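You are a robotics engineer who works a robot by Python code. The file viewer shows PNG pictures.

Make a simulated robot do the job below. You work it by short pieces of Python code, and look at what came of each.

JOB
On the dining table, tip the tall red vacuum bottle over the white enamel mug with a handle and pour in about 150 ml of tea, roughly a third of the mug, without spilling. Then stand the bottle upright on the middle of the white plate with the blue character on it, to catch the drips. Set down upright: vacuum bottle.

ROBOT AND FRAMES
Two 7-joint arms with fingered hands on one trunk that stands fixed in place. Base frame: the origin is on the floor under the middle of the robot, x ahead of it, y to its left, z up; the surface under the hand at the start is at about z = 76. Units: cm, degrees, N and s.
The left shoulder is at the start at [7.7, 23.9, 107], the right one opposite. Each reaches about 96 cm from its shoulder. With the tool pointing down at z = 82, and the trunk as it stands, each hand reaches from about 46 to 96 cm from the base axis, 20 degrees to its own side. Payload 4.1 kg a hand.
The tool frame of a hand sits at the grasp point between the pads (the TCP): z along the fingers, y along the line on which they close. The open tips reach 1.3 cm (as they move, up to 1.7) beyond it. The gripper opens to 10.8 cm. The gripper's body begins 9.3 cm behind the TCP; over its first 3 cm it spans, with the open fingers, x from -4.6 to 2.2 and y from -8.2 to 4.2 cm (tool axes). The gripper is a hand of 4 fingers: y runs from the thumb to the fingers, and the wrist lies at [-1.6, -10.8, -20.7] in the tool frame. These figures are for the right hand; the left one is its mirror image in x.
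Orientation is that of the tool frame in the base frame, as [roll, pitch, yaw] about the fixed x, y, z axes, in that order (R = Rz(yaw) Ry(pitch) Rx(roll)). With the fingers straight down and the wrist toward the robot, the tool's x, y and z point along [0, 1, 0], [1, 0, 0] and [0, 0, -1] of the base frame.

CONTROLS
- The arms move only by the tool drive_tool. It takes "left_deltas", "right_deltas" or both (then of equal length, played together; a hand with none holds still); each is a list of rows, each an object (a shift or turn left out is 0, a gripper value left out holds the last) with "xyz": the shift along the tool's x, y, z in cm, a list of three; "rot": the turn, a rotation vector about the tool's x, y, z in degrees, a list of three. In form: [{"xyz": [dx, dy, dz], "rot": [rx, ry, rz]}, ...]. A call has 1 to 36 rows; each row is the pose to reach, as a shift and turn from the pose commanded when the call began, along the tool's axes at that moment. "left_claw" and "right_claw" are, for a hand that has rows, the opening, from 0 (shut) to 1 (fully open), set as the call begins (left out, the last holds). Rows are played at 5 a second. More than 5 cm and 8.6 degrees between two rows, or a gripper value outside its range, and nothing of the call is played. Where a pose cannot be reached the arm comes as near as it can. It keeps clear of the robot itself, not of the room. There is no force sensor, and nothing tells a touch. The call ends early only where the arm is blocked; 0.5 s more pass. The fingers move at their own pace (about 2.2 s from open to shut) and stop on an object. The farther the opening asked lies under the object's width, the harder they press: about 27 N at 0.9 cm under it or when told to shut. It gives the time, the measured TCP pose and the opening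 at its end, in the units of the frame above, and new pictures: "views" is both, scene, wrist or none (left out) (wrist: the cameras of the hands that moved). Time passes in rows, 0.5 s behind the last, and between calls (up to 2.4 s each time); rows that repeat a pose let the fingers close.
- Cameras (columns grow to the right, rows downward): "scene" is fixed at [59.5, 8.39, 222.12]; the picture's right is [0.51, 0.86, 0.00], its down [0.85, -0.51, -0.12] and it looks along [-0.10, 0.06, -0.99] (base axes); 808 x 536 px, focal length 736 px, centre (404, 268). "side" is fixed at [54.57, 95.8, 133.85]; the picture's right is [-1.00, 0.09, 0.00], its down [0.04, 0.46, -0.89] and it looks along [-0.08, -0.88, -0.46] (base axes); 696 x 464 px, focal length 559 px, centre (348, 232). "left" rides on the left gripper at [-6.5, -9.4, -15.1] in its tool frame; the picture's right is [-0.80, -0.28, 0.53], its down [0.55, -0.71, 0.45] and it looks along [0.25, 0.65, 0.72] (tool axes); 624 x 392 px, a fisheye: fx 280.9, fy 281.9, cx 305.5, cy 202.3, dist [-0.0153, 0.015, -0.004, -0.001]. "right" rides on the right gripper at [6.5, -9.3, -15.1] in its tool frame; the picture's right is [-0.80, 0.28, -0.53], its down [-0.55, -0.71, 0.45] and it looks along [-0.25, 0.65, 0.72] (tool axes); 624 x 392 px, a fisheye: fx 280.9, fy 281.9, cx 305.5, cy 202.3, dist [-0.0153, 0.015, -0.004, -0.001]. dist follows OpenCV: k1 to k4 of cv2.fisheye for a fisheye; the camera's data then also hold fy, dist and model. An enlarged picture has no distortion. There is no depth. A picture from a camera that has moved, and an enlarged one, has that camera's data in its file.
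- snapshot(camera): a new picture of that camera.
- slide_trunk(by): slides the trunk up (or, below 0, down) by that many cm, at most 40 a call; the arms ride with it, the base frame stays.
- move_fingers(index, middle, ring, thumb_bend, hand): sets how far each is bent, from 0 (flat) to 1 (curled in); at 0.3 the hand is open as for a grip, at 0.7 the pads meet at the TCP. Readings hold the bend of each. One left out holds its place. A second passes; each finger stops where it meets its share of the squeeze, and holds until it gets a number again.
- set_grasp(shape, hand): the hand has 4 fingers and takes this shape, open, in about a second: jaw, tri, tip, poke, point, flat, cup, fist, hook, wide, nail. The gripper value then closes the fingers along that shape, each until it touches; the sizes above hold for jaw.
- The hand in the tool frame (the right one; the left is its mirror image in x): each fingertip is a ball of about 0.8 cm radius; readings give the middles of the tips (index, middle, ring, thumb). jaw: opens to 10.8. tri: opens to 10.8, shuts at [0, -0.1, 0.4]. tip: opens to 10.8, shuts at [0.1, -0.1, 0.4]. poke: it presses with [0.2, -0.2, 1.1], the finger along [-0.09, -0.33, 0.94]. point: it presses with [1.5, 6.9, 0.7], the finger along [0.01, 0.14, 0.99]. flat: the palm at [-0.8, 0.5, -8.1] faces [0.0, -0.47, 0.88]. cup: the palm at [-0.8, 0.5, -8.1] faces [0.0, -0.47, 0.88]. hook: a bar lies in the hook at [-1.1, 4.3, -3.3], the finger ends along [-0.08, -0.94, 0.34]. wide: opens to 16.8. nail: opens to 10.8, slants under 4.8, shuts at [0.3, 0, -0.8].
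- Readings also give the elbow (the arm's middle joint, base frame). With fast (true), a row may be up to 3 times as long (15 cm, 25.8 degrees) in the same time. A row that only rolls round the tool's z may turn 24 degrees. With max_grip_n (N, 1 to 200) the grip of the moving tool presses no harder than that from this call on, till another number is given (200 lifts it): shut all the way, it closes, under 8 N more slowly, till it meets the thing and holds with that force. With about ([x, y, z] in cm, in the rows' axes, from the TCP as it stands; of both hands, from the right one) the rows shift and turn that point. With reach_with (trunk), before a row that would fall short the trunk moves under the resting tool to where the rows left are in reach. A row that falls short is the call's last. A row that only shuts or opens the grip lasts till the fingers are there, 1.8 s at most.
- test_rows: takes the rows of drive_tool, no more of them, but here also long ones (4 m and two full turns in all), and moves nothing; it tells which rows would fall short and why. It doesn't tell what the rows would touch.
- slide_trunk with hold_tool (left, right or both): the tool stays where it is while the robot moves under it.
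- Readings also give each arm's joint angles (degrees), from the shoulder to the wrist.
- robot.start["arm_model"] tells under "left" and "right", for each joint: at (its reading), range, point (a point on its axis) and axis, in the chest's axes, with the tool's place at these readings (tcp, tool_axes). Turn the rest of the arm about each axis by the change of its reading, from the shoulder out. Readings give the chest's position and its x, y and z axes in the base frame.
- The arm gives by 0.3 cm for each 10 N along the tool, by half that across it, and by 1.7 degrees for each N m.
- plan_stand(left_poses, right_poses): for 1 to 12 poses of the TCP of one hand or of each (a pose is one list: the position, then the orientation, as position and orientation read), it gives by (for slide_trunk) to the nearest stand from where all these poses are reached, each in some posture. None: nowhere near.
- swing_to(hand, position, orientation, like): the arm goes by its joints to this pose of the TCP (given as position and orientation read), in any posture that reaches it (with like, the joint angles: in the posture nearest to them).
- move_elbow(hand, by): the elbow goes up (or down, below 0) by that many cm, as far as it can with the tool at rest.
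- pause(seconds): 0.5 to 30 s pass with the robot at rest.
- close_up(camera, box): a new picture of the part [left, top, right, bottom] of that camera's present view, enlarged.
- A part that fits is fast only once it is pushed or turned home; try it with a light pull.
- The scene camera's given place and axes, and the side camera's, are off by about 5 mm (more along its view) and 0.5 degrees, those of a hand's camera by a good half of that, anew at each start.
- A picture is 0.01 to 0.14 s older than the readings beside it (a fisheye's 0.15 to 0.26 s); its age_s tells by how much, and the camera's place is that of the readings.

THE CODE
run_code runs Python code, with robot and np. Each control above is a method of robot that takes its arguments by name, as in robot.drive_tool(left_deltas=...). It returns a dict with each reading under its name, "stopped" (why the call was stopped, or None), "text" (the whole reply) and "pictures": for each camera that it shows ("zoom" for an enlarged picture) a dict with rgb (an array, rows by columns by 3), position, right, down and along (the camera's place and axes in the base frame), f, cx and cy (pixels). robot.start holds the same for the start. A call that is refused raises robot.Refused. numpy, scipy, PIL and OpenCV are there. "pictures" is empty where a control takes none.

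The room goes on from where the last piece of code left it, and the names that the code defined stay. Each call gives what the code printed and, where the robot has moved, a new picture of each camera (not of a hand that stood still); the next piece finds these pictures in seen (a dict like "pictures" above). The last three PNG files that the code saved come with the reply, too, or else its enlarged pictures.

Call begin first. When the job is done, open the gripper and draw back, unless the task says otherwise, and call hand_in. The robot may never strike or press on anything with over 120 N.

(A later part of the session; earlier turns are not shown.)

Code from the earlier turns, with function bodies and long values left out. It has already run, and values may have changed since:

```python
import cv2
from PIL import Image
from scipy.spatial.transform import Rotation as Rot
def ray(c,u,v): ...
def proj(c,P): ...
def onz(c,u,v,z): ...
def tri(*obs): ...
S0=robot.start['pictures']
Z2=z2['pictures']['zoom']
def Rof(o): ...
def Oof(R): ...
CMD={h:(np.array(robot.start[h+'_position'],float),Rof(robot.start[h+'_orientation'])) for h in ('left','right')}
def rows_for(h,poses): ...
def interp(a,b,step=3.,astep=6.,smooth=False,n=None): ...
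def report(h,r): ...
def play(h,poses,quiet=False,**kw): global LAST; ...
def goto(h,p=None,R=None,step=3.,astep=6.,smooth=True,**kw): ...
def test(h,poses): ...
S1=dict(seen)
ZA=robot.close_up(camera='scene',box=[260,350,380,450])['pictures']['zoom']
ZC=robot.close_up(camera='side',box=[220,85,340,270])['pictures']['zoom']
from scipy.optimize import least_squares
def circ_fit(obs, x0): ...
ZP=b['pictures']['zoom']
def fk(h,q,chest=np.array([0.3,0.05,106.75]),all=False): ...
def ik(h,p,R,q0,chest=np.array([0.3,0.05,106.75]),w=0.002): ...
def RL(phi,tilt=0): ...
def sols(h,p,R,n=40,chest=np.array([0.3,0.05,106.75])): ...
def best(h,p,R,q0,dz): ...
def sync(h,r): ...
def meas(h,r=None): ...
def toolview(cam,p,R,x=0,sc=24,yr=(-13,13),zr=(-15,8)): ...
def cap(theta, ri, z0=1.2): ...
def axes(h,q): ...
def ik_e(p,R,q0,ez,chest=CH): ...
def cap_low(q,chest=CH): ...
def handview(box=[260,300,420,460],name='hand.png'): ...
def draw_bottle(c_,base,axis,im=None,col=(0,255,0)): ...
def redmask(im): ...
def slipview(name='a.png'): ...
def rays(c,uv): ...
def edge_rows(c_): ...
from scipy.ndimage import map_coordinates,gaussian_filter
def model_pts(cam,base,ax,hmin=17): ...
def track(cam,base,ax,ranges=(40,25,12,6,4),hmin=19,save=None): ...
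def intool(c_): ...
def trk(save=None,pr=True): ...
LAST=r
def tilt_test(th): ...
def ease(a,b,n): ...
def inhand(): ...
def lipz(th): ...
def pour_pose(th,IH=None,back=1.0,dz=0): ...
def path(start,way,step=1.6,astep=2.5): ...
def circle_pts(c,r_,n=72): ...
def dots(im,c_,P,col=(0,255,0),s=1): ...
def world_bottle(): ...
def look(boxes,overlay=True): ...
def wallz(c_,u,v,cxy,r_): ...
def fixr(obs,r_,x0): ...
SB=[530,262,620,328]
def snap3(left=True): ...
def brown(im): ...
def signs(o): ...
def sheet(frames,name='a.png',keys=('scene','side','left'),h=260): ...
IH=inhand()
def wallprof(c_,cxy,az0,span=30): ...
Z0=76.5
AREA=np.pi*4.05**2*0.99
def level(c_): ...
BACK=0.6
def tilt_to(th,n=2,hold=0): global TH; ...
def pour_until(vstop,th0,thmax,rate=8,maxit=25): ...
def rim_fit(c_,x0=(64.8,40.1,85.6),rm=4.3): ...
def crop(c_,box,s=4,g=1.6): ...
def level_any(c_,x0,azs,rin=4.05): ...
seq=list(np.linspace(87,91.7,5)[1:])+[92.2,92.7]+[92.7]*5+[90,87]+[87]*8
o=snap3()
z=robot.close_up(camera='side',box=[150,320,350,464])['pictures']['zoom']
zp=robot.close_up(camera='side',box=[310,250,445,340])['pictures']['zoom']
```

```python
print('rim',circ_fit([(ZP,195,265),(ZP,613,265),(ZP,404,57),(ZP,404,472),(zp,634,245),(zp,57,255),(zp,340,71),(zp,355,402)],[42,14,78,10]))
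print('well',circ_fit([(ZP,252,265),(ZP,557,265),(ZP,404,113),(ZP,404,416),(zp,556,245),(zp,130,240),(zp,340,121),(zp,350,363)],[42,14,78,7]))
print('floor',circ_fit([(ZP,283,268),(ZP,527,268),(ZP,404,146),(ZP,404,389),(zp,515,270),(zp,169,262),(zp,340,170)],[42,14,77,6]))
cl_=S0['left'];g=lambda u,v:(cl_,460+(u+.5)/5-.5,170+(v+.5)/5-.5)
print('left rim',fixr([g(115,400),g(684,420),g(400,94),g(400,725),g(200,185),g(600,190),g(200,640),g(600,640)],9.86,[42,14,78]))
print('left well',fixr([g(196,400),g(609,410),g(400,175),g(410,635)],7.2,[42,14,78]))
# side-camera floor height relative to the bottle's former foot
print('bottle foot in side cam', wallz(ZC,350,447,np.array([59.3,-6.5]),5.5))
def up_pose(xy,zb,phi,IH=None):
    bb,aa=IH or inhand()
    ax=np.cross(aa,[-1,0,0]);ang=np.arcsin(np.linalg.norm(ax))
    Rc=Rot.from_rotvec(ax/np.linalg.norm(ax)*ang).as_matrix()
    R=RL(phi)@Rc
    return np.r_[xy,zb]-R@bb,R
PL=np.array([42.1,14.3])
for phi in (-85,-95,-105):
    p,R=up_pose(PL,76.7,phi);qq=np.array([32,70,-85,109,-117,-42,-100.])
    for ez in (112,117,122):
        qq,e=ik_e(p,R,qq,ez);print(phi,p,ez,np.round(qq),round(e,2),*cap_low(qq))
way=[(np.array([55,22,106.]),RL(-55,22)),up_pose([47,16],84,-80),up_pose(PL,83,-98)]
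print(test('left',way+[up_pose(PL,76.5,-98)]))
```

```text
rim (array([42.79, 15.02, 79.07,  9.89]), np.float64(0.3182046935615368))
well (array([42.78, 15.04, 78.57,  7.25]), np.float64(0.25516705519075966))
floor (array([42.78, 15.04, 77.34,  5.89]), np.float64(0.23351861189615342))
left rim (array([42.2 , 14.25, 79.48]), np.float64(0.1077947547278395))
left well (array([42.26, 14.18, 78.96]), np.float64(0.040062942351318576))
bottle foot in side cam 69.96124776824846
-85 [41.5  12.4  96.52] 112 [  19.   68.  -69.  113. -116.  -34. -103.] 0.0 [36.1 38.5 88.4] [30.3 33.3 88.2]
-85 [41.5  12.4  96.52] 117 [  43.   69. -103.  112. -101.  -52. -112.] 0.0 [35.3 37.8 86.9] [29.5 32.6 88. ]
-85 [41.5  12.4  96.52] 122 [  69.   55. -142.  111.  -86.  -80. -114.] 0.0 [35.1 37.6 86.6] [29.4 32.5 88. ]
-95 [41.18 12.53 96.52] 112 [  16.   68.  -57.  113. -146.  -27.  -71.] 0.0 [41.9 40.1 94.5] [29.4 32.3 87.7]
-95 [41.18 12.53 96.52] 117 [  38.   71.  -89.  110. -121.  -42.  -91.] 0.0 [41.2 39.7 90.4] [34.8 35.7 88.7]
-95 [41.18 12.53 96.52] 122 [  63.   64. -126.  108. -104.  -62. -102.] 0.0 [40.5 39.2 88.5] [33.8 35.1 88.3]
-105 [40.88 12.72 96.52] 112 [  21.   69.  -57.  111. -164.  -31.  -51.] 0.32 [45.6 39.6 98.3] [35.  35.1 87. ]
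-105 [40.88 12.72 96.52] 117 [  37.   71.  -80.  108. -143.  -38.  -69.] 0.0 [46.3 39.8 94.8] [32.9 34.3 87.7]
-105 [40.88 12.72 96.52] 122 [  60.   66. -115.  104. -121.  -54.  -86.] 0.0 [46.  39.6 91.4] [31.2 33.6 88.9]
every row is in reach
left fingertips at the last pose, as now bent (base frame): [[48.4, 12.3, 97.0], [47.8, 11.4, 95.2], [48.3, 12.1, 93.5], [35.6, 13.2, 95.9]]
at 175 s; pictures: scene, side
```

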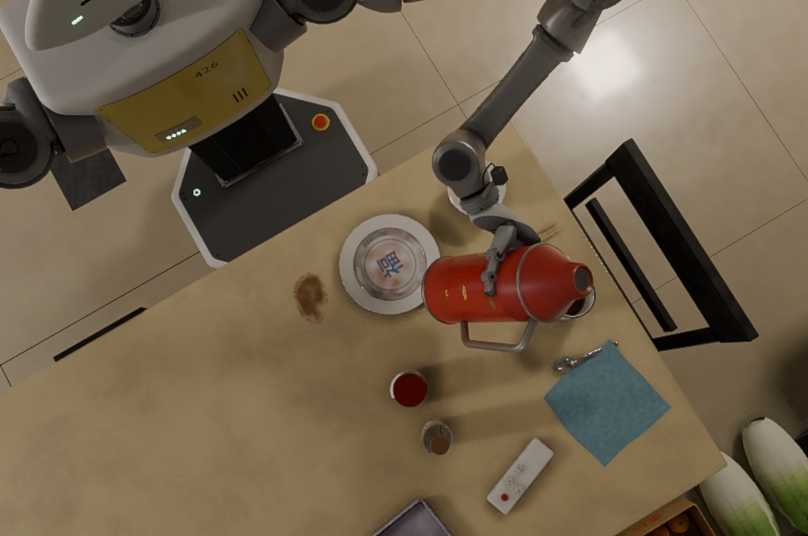

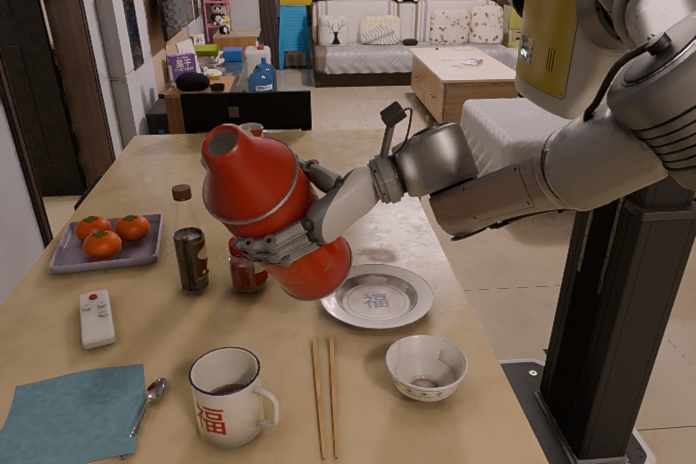

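```python
r=play('left',path(CMD['left'],way,step=1.3,astep=2.2));trk()
r=goto('left',*up_pose(PL,80,-98),step=0.8);trk()
B,A=world_bottle();print(B,np.degrees(A[:2]),cap_low(np.array(LAST['left_joint angles'])))
def plate_look():
    c1=robot.close_up(camera='scene',box=[315,195,465,335])['pictures']['zoom']
    c2=robot.close_up(camera='side',box=[290,110,470,340])['pictures']['zoom']
    c3=robot.close_up(camera='side',box=[310,250,445,340])['pictures']['zoom']
    for n,c_ in zip('abc',(c1,c2,c3)): Image.fromarray(np.clip(c_['rgb']*1.3,0,255).astype(np.uint8)).save(n+'.png')
    return c1,c2,c3
H1=plate_look()
```

```text
left t 185.6 pos [ 41.15  12.55 102.84] ori [-35.7, 87.1, -133.9] gap 10.8 err [ 0.07 -0.03  0.02] rot [-0.3  0.1 -0.2] stop None
   q [56.7, 75.9, -105.5, 117.1, -114.1, -45.4, -92.9] elb [27.15, 57.44, 124.32] chest z 126.69
   in hand: base [19.85  0.58 -3.06] at hand [ 0.03  0.63 -1.88] lean [0.15 3.39] res 1.02 100 tips [[-0.91, 7.39, -0.74], [0.92, 6.91, 0.17], [2.59, 7.32, -0.59], [0.55, -5.49, 0.0]]
left t 187.3 pos [41.06 12.44 99.97] ori [-15.2, 87.2, -113.0] gap 10.8 err [-0.08 -0.12 -0.03] rot [0.43 0.03 0.2 ] stop None
   q [53.2, 72.5, -104.8, 113.0, -115.2, -48.1, -94.3] elb [27.64, 56.65, 121.78] chest z 126.69
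   in hand: base [19.73  1.01 -2.54] at hand [ 0.02  0.73 -1.78] lean [-0.82  2.21] res 1.28 97 tips [[-0.91, 7.39, -0.74], [0.92, 6.91, 0.17], [2.59, 7.32, -0.59], [0.55, -5.49, 0.0]]
[42.36 13.77 80.13] [-0.77  0.87] (array([42.2, 39.4, 93.5]), array([35.5, 35.6, 92.1]))
at 187 s; pictures: scene, left, side, a.png, b.png, c.png
```

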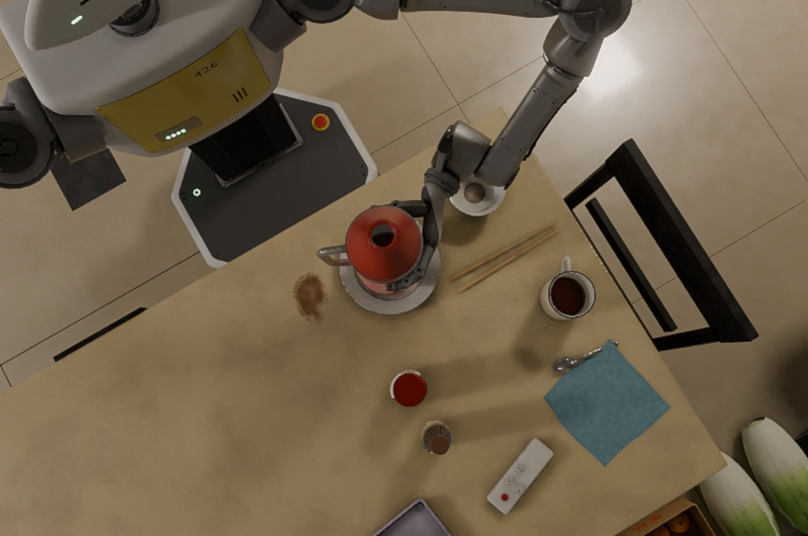

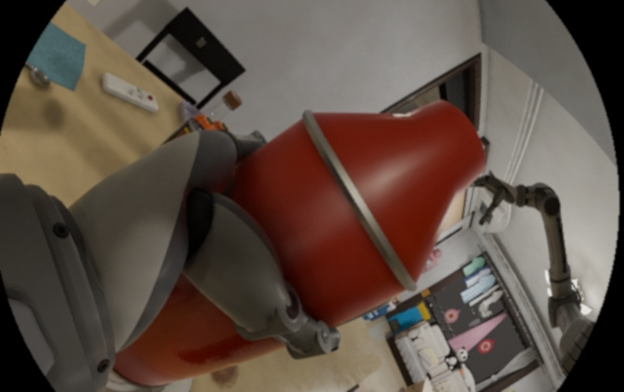

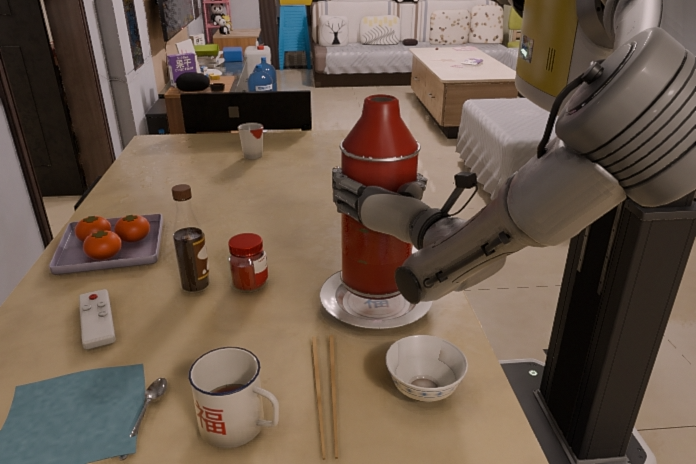

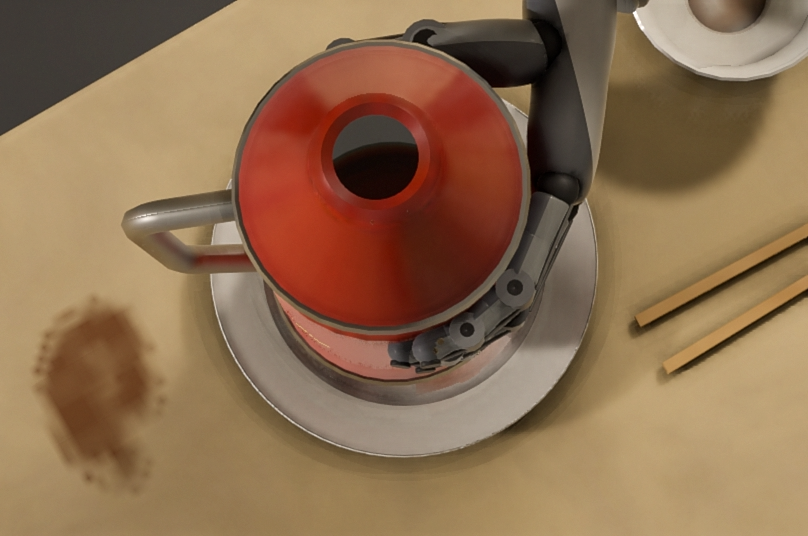

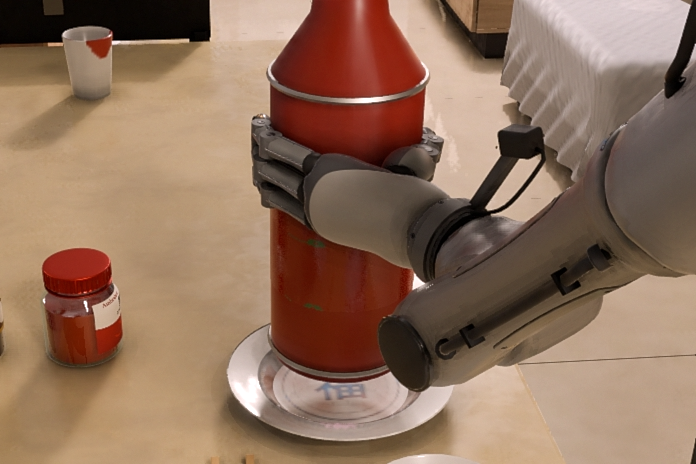

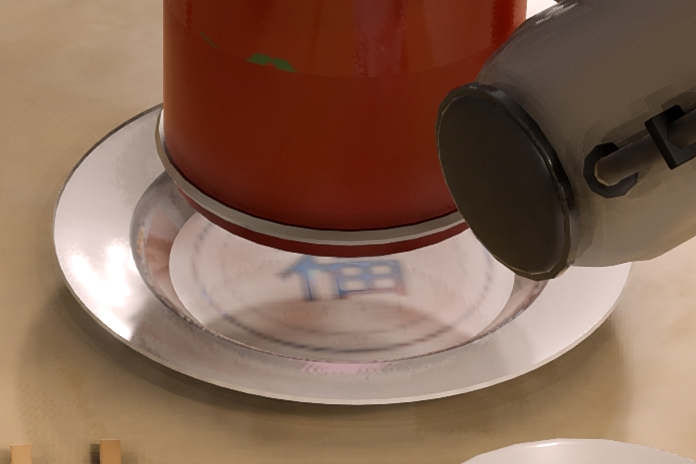

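```python
c1,c2,c3=H1
def fit_axis(obs,b0,a0=np.array([0,0,1.])):
    # obs: (cam,u,v,h,r)
    def f(x):
        ax=np.array([x[3],x[4],1.]);ax/=np.linalg.norm(ax);out=[]
        for c_,u,v,h,r_ in obs:
            o,d=ray(c_,u,v);C=x[:3]+h*ax;t=((C-o)@ax)/(d@ax);out.append((np.linalg.norm(o+t*d-C)-r_)*(1 if abs(d@ax)>0.8 else 0.7))
        return out
    s=least_squares(f,np.r_[b0,0,0]);return s.x[:3],np.degrees(s.x[3:]),np.round(s.fun,2)
sh=(25.1,6.2);mo=(32.55,2.11);br=(1.45,6.22)
ref=[(ZA,224,271,*sh),(ZA,634,271,*sh),(ZA,429,64,*sh),(ZA,429,479,*sh),(ZC,256,128,*sh),(ZC,421,122,*sh),(ZC,340,153,*sh),(ZA,322,283,*mo),(ZA,473,283,*mo),(ZA,397,208,*mo),(ZA,397,360,*mo),(ZA,676,235,*br),(ZA,510,57,*br),(ZC,431,398,*br),(ZC,350,438,*br)]
print('at start',fit_axis(ref,[59,-6.5,76]))
now=[(c1,232,188,*sh),(c1,531,188,*sh),(c1,381,39,*sh),(c1,381,337,*sh),(c2,267,72,*sh),(c2,430,74,*sh),(c2,350,102,*sh),(c1,321,156,*mo),(c1,431,156,*mo),(c1,376,102,*mo),(c1,376,211,*mo),(c1,395,381,*br),(c1,300,335,*br),(c3,154,135,*br),(c3,350,239,*br)]
print('now',fit_axis(now,[42,15,80]))
print(meas('left')[0],CMD['left'][0])
```

```text
at start (array([59.39, -6.45, 76.09]), array([-0.26, -0.05]), array([-0.04,  0.03, -0.08,  0.04, -0.1 ,  0.03,  0.11,  0.07, -0.01,  0.01,  0.02,  0.15, -0.  ,  0.12, -0.2 ]))
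now (array([42.72, 14.54, 80.66]), array([0.09, 0.18]), array([ 0.01,  0.06, -0.01,  0.17, -0.15,  0.11,  0.09,  0.06,  0.02,  0.05,  0.05,  0.07, -0.14, -0.03, -0.17]))
[41.06 12.44 99.97] [ 41.14  12.56 100.  ]
at 187 s; pictures: none, as the robot has not moved
```

```python
Rp=CMD['left'][1];XY=np.array([41.15,12.95])
goto('left',np.r_[XY,99.7],Rp,step=0.3,quiet=True)
r=goto('left',np.r_[XY,97.7],Rp,step=0.5)
RB=[335,255,425,325]
def ringrow():
    c_=robot.close_up(camera='side',box=RB)['pictures']['zoom'];im=c_['rgb'].astype(float)
    u=int(proj(c_,np.array([43.3,21,79]))[0][0])
    col=im[:,u-15:u+15].mean(1);red=(col[:,0]-0.5*(col[:,1]+col[:,2]))/(col.sum(1)+30)
    v=np.argmax((red<0.2)&(np.arange(len(red))>60));v=v-1+(red[v-1]-0.2)/(red[v-1]-red[v])
    return v,c_
v,c_=ringrow();print(v)
log=[]
for z in (97.4,97.1,96.85,96.6):
    r=play('left',[(np.r_[XY,z],Rp)]*3,quiet=True);v,c_=ringrow();p,R=meas('left')
    print(z,p,'rot',Rot.from_matrix(R@Rp.T).as_rotvec(degrees=True),'ring row %.1f'%v,r['left_fingertips'])
H2=plate_look();Image.fromarray(np.clip(c_['rgb']*1.3,0,255).astype(np.uint8)).save('c.png')
```

```text
left t 190.1 pos [41.01 12.79 97.82] ori [-15.2, 87.1, -113.0] gap 10.83 err [-0.14 -0.16  0.12] rot [0.34 0.06 0.2 ] stop None
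   q [51.2, 70.5, -104.9, 109.5, -116.8, -49.8, -93.5] elb [27.74, 56.07, 120.38] chest z 126.69
347.3551998490244
97.4 [41.08 12.79 97.39] rot [0.34 0.06 0.3 ] ring row 358.9 [[-0.91, 7.39, -0.74], [0.79, 6.86, 0.18], [2.59, 7.32, -0.59], [0.55, -5.49, 0.0]]
97.1 [41.16 12.82 97.23] rot [0.34 0.06 0.3 ] ring row 368.1 [[-0.91, 7.39, -0.74], [0.79, 6.86, 0.18], [2.59, 7.32, -0.59], [0.55, -5.49, 0.0]]
96.85 [41.21 12.65 96.87] rot [0.34 0.06 0.3 ] ring row 374.8 [[-0.91, 7.39, -0.74], [0.79, 6.86, 0.18], [2.59, 7.32, -0.59], [0.55, -5.49, 0.0]]
96.6 [41.06 12.77 96.59] rot [0.34 0.06 0.3 ] ring row 385.6 [[-0.91, 7.39, -0.74], [0.79, 6.86, 0.18], [2.59, 7.32, -0.59], [0.55, -5.49, 0.0]]
at 195 s; pictures: scene, left, side, a.png, b.png, c.png
```

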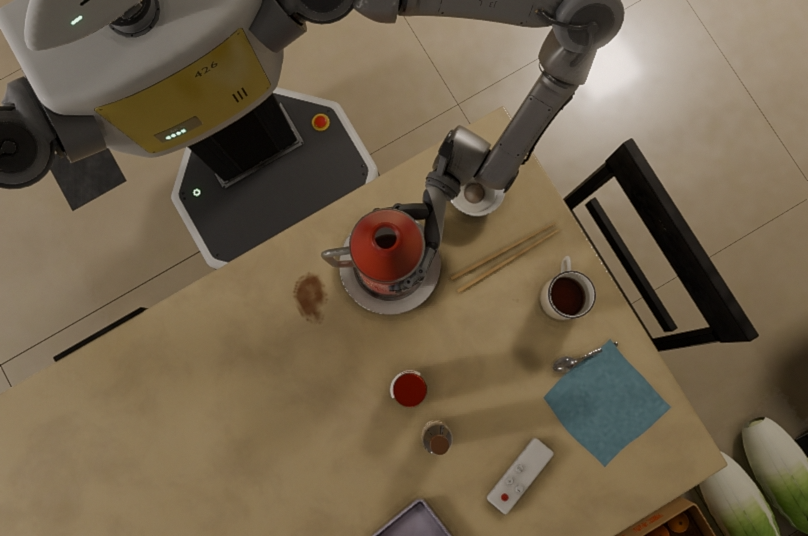

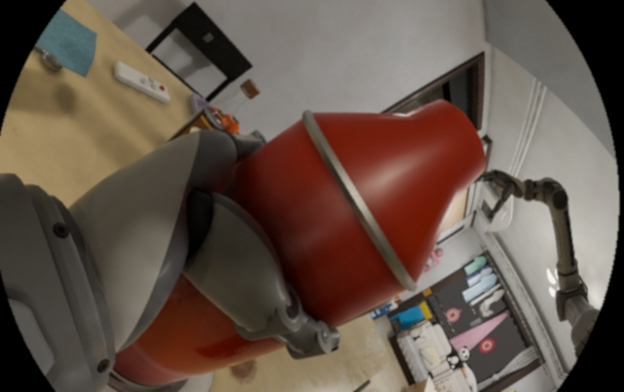

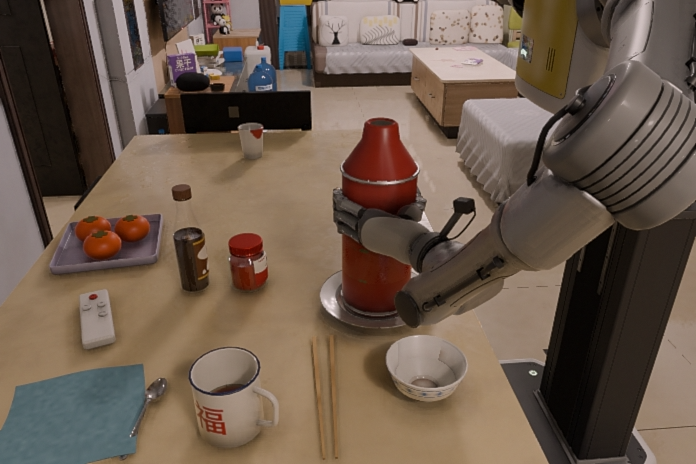

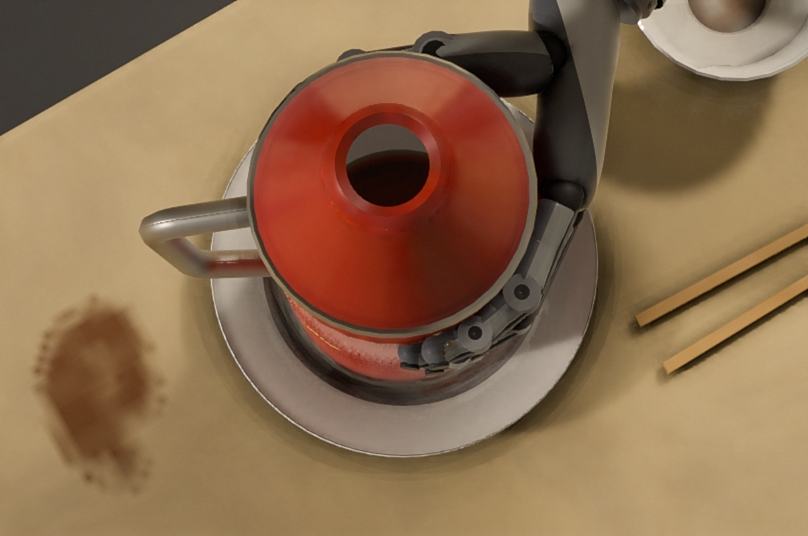

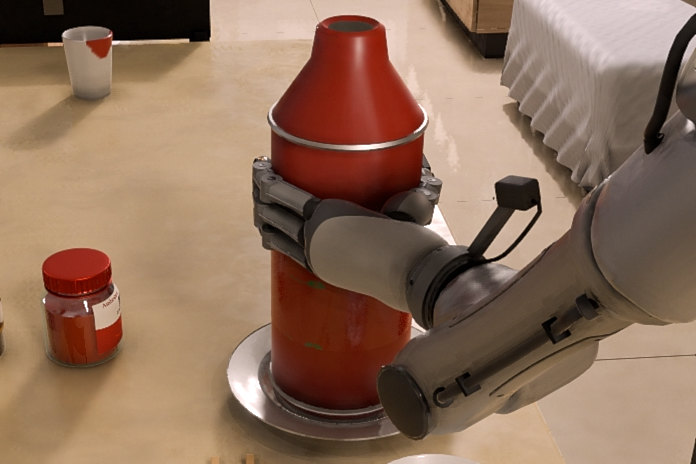

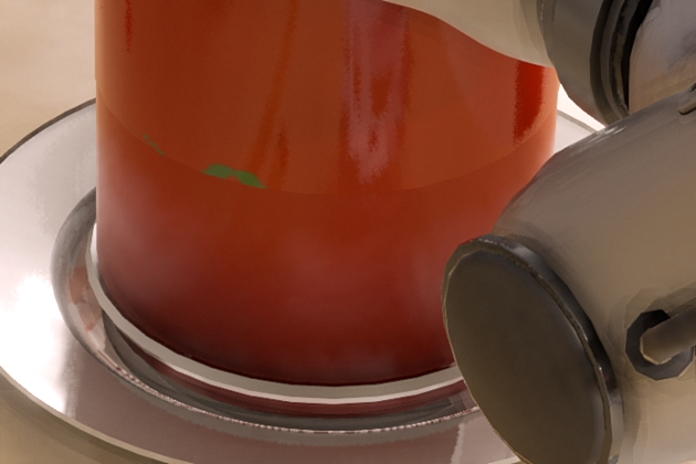

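```python
vprev=v;z=96.6
for i in range(6):
    z-=0.2
    r=play('left',[(np.r_[XY,z],Rp)]*3,quiet=True);v,c_=ringrow();p,R=meas('left')
    print(round(z,2),p,'rot',Rot.from_matrix(R@Rp.T).as_rotvec(degrees=True),'ring row %.1f'%v,r['left_fingertips'])
    if v-vprev<2.0: break
    vprev=v
H3=plate_look();Image.fromarray(np.clip(c_['rgb']*1.3,0,255).astype(np.uint8)).save('c.png')
```

```text
96.4 [41.25 12.79 96.44] rot [0.34 0.06 0.3 ] ring row 392.5 [[-0.91, 7.39, -0.74], [0.79, 6.86, 0.18], [2.59, 7.32, -0.59], [0.55, -5.49, 0.0]]
96.2 [41.24 12.77 96.29] rot [0.34 0.06 0.3 ] ring row 396.9 [[-0.91, 7.39, -0.74], [0.79, 6.86, 0.18], [2.59, 7.32, -0.59], [0.55, -5.49, 0.0]]
96.0 [41.09 12.91 96.01] rot [ 0.48 -0.13  0.2 ] ring row 403.4 [[-0.98, 7.38, -0.68], [0.79, 6.86, 0.18], [2.59, 7.32, -0.59], [0.55, -5.49, 0.0]]
95.8 [41.13 12.83 96.04] rot [ 0.4   0.2  -0.01] ring row 404.6 [[-0.98, 7.38, -0.68], [0.79, 6.86, 0.18], [2.51, 7.34, -0.66], [0.55, -5.49, 0.0]]
at 199 s; pictures: scene, left, side, a.png, b.png, c.png
```

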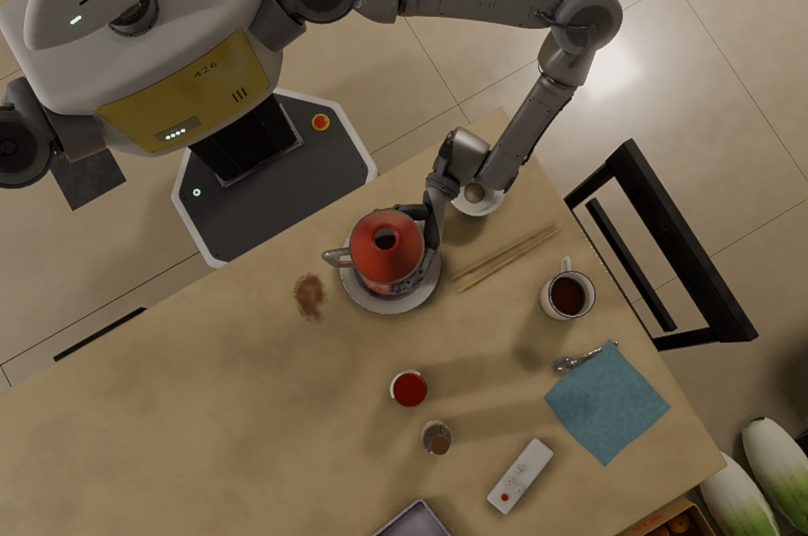

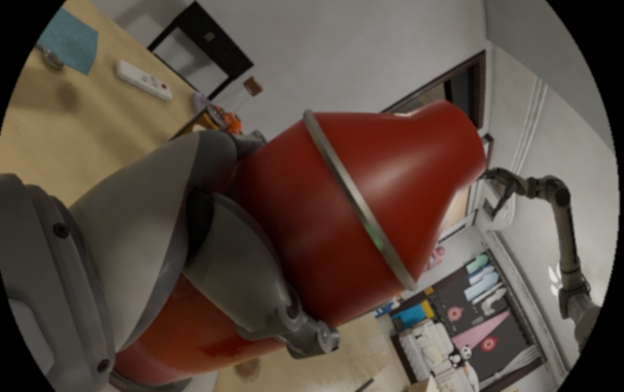

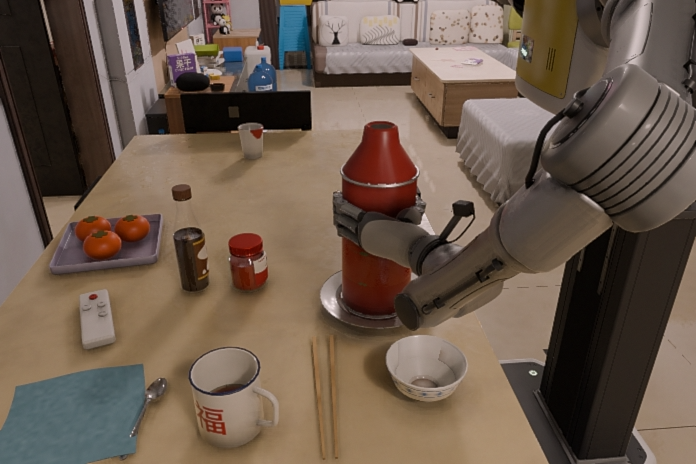

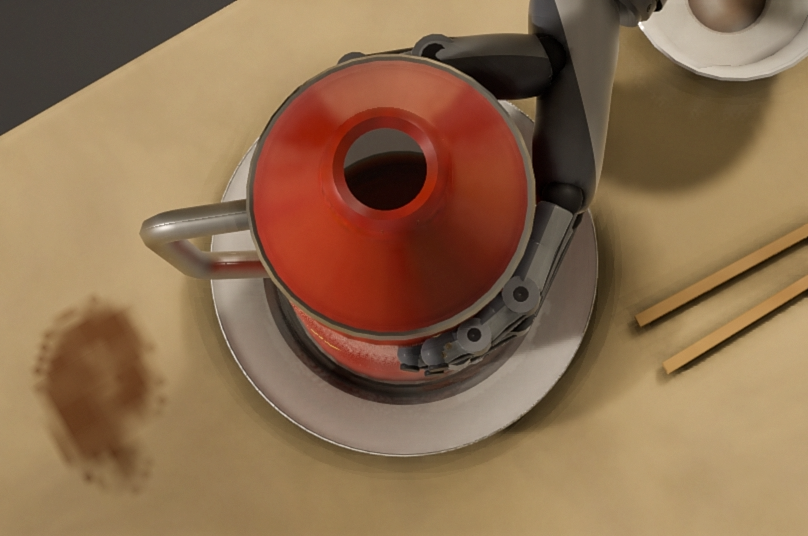

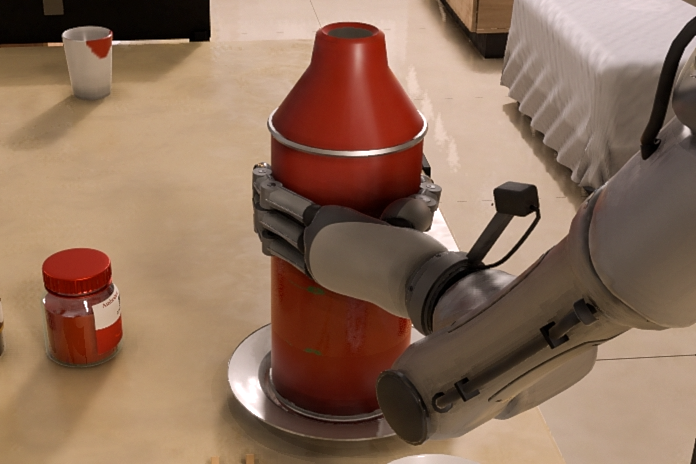

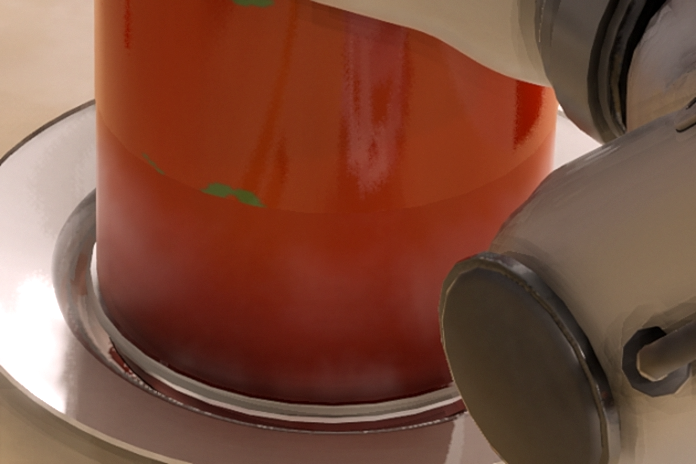

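```python
Ph=(np.r_[XY,95.9],Rp)
r=play('left',[Ph]*6,left_claw=0.8,quiet=True);print(r['left_fingertips'],r['left_finger_gap'])
r=play('left',[Ph]*8,left_claw=1.0);print(r['left_fingertips'],r['left_finger_gap'])
H4=plate_look()
zdir=Rp[:,2].copy();zdir[2]=0;zdir/=np.linalg.norm(zdir)
back=[(Ph[0]-zdir*6+[0,0,0.5],Rp),(Ph[0]-zdir*13+[2,0,3],Rp),(Ph[0]-zdir*16+[6,0,22],Rp)]
print(test('left',back))
```

```text
[[-0.84, 9.06, -1.83], [0.91, 7.65, -0.41], [2.63, 8.12, -1.21], [0.93, -7.7, -0.59]] 14.96
left t 203.8 pos [41.14 12.96 95.95] ori [-10.3, 86.8, -108.1] gap 16.48 err [-0.01  0.01  0.05] rot [-0.03 -0.07  0.2 ] stop None
   q [49.5, 68.4, -104.6, 106.4, -118.0, -51.3, -92.9] elb [28.16, 55.53, 118.93] chest z 126.74
[[-0.92, 9.12, -1.83], [0.91, 9.18, -1.91], [2.7, 9.21, -2.22], [1.02, -8.96, -1.63]] 16.48
every row is in reach
left fingertips at the last pose, as now bent (base frame): [[58.6, 29.4, 118.6], [58.7, 29.3, 116.8], [58.7, 29.6, 115.0], [40.7, 31.5, 116.9]]
at 204 s; pictures: scene, left, side, a.png, b.png, c.png
```

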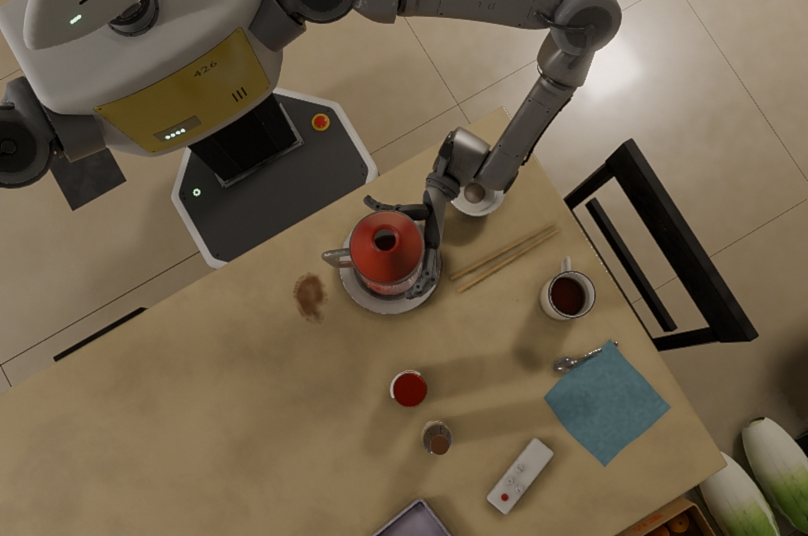

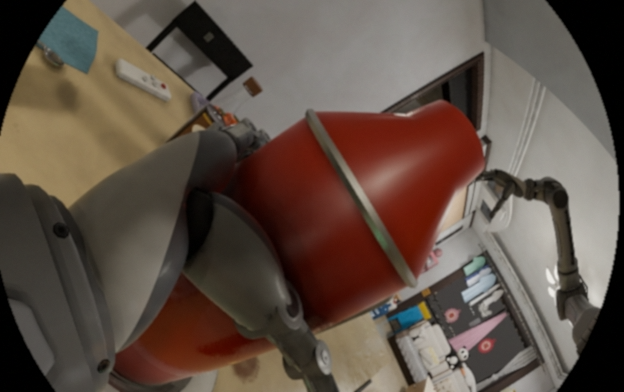

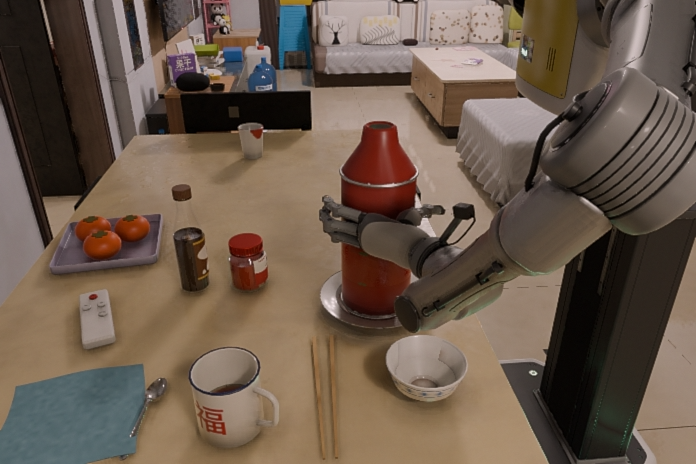

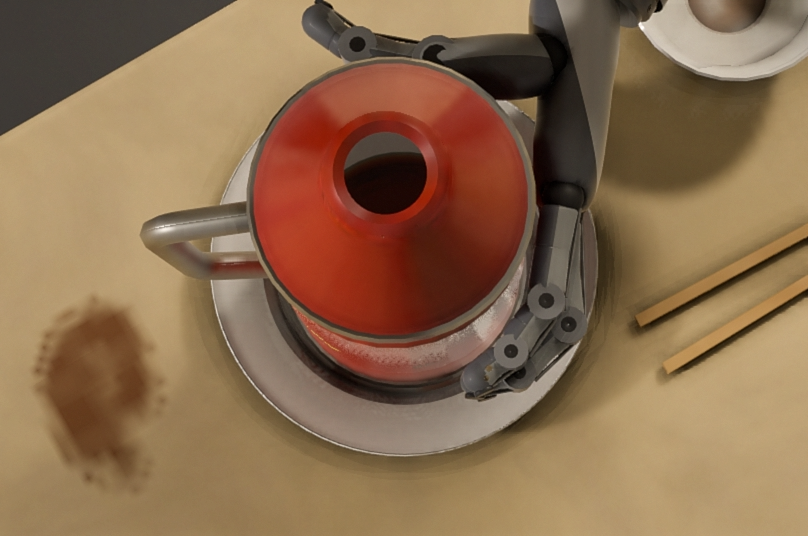

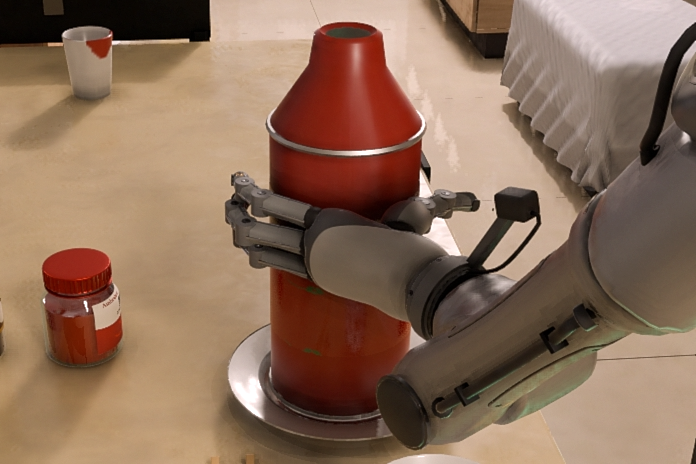

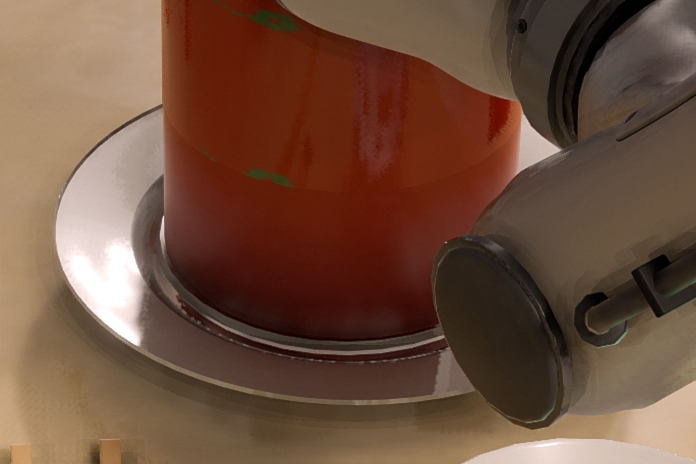

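```python
r=play('left',path(CMD['left'],back[:1],step=1.0));print(cap_low(np.array(LAST['left_joint angles'])))
r=play('left',path(CMD['left'],back[1:],step=2.0))
robot.pause(seconds=2)
F=robot.snapshot(camera='scene')['pictures']['scene'];FS=robot.snapshot(camera='side')['pictures']['side']
f1=robot.close_up(camera='scene',box=[315,195,465,335])['pictures']['zoom']
f2=robot.close_up(camera='side',box=[290,110,470,340])['pictures']['zoom']
f3=robot.close_up(camera='scene',box=SB)['pictures']['zoom']
f4=robot.close_up(camera='scene',box=[440,220,680,400])['pictures']['zoom']
print('tea ml',(level(f3)-Z0)*AREA,'mug',rim_fit(f3,(66,40.85,85.6))[0])
Image.fromarray(np.hstack([f1['rgb'],f4['rgb']])).save('a.png');Image.fromarray(f2['rgb']).save('b.png')
Image.fromarray((0.5*F['rgb']+0.5*S1['scene']['rgb']).astype(np.uint8)).save('c.png')
```

```text
left t 206.1 pos [41.89 18.95 96.36] ori [-10.3, 86.8, -108.1] gap 16.48 err [-0.09  0.06 -0.04] rot [-0.03 -0.07  0.2 ] stop None
   q [51.2, 74.1, -106.3, 102.9, -124.4, -56.1, -83.3] elb [26.55, 57.31, 121.98] chest z 126.74
(array([43.7, 46.2, 91.8]), array([30. , 38.5, 88.3]))
left t 210.4 pos [ 49.2  28.8 117.9] ori [-10.3, 86.8, -108.1] gap 16.48 err [-0.17  0.01  0.  ] rot [-0.03 -0.07  0.2 ] stop None
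   q [77.4, 98.6, -104.4, 107.8, -138.9, -51.3, -43.2] elb [17.42, 59.97, 137.09] chest z 127.1
tea ml 159.16578214839757 mug [65.99 40.89 85.33]
at 212 s; pictures: scene, left, side, a.png, b.png, c.png
```

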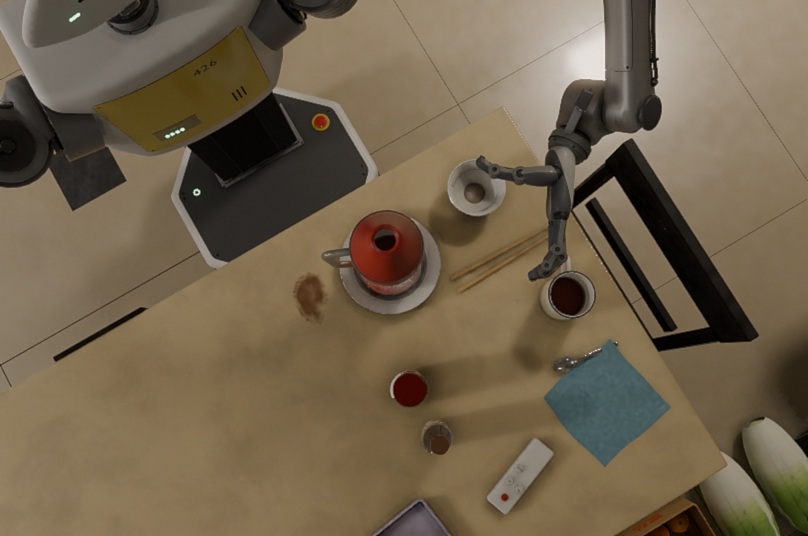

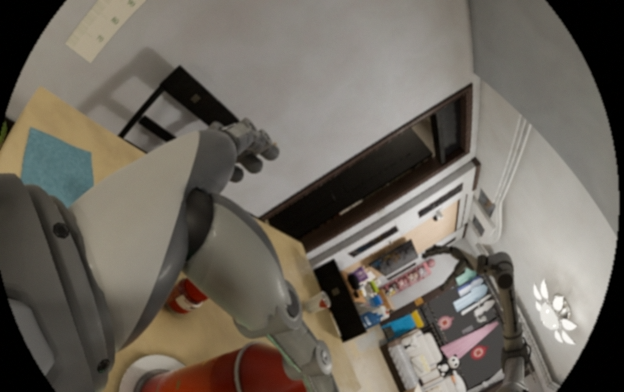

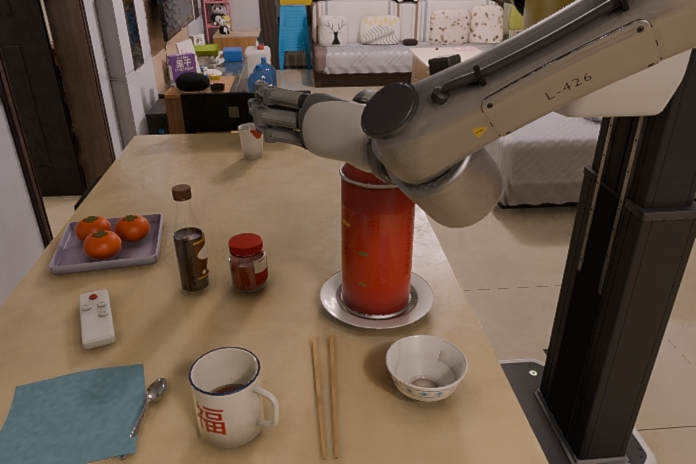

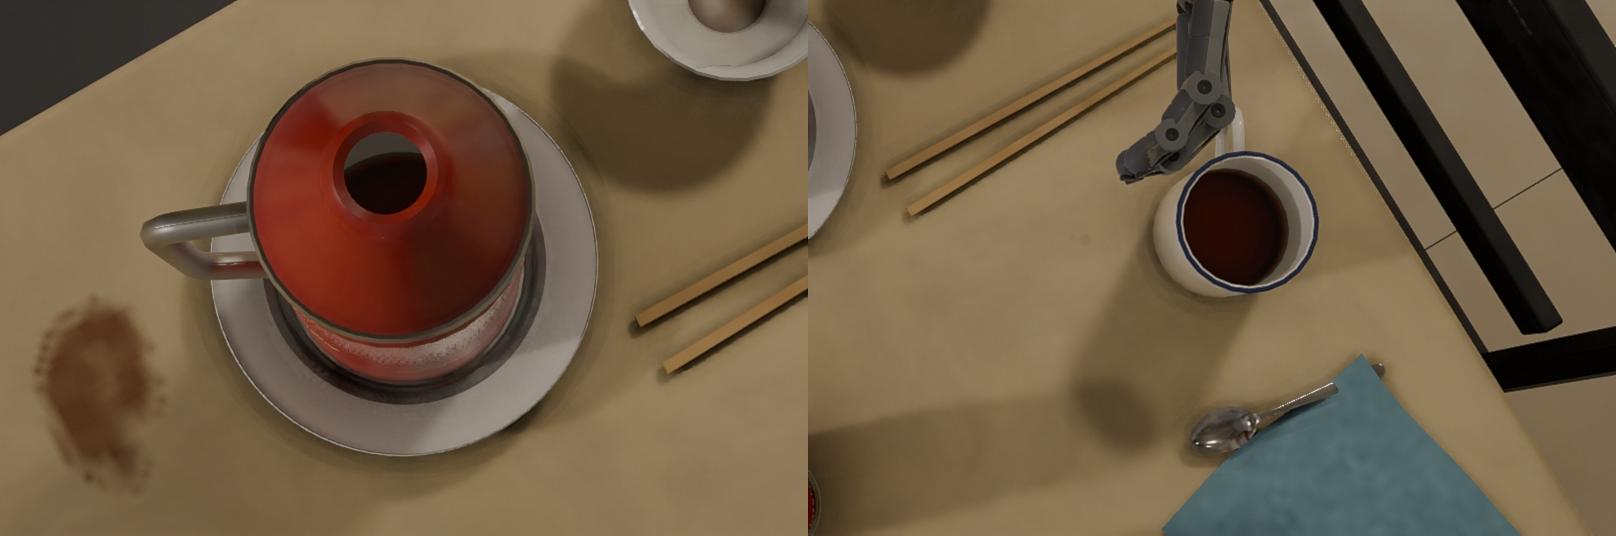

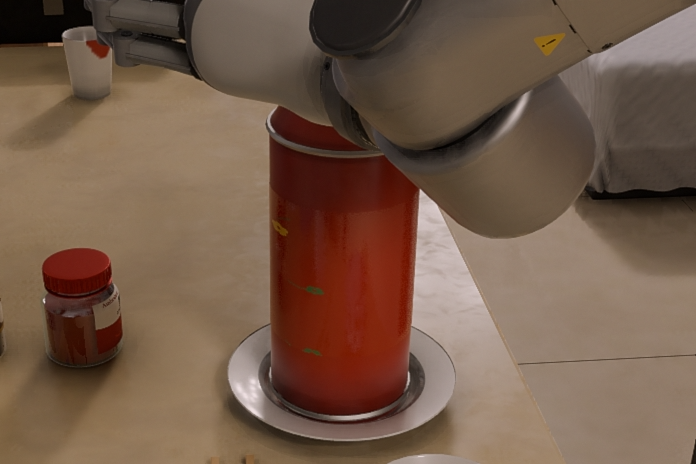

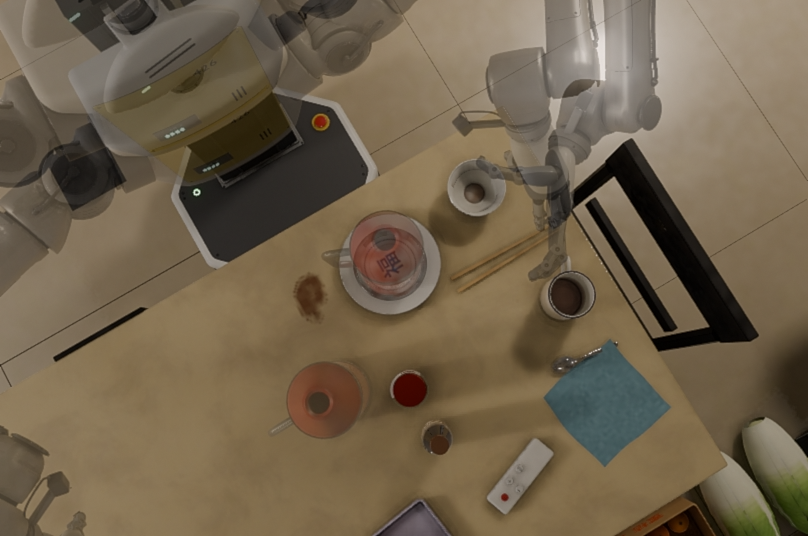

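```python
fin=[(f1,247,200,*sh),(f1,537,200,*sh),(f1,392,58,*sh),(f1,392,344,*sh),(f2,266,123,*sh),(f2,350,154,*sh),(f1,333,173,*mo),(f1,439,173,*mo),(f1,386,121,*mo),(f1,386,226,*mo),(f1,402,387,*br),(f2,340,418,*br),(f2,268,372,*br),(f2,411,375,*br)]
print(fit_axis(fin,[42.8,15,76.7]),'plate centre (42.78,15.04)')
P=onz(f4,270,238,76);print(P)
def patch(c_,P,w=3.5):
    g=np.linspace(-w,w,300);X,Y=np.meshgrid(g,g)
    uv=proj(c_,np.c_[P[0]-X.ravel(),P[1]+Y.ravel(),np.full(X.size,P[2])]).astype(np.float32)
    im=cv2.remap(c_['rgb'],uv[:,0].reshape(X.shape),uv[:,1].reshape(X.shape),cv2.INTER_CUBIC).astype(float)
    return np.clip((im-np.median(im,(0,1)))*4+128,0,255).astype(np.uint8)
Ps=P-[0.5,0.5,0]
zs=robot.close_up(camera='side',box=[160,330,320,464])['pictures']['zoom']
Image.fromarray(np.vstack([np.hstack([patch(S1['scene'],P),patch(F,P),patch(f4,P)]),np.hstack([patch(Z2,Ps),patch(zs,Ps),patch(zs,Ps)])])).save('a.png')
```

```text
(array([42.71, 14.6 , 76.75]), array([0.48, 0.52]), array([-0.06,  0.16, -0.02,  0.06, -0.19, -0.  ,  0.09, -0.02,  0.03,  0.05,  0.11, -0.01, -0.06,  0.09])) plate centre (42.78,15.04)
[61.59 32.81 76.  ]
at 212 s; pictures: a.png
```

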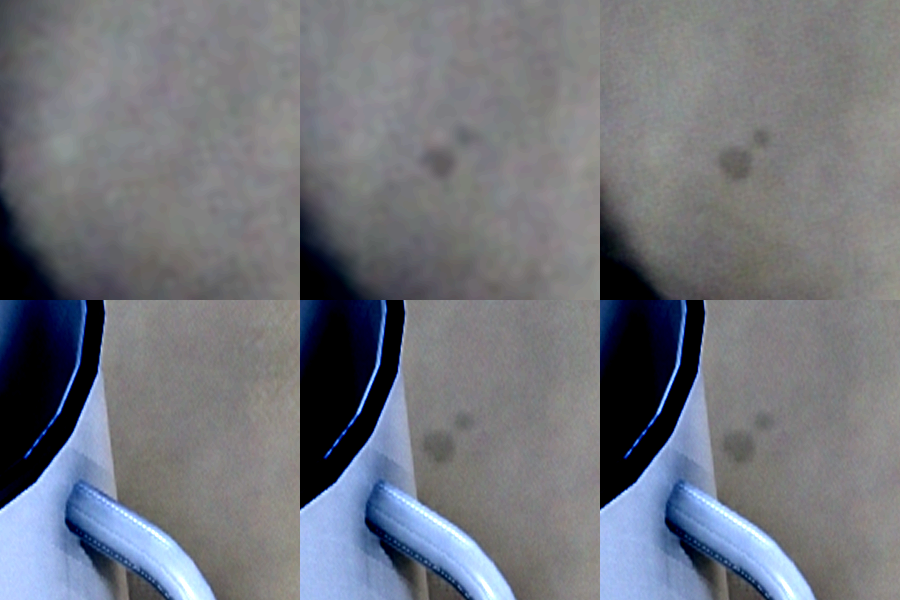

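Request:
hand_in()

```text
Handed in.
```

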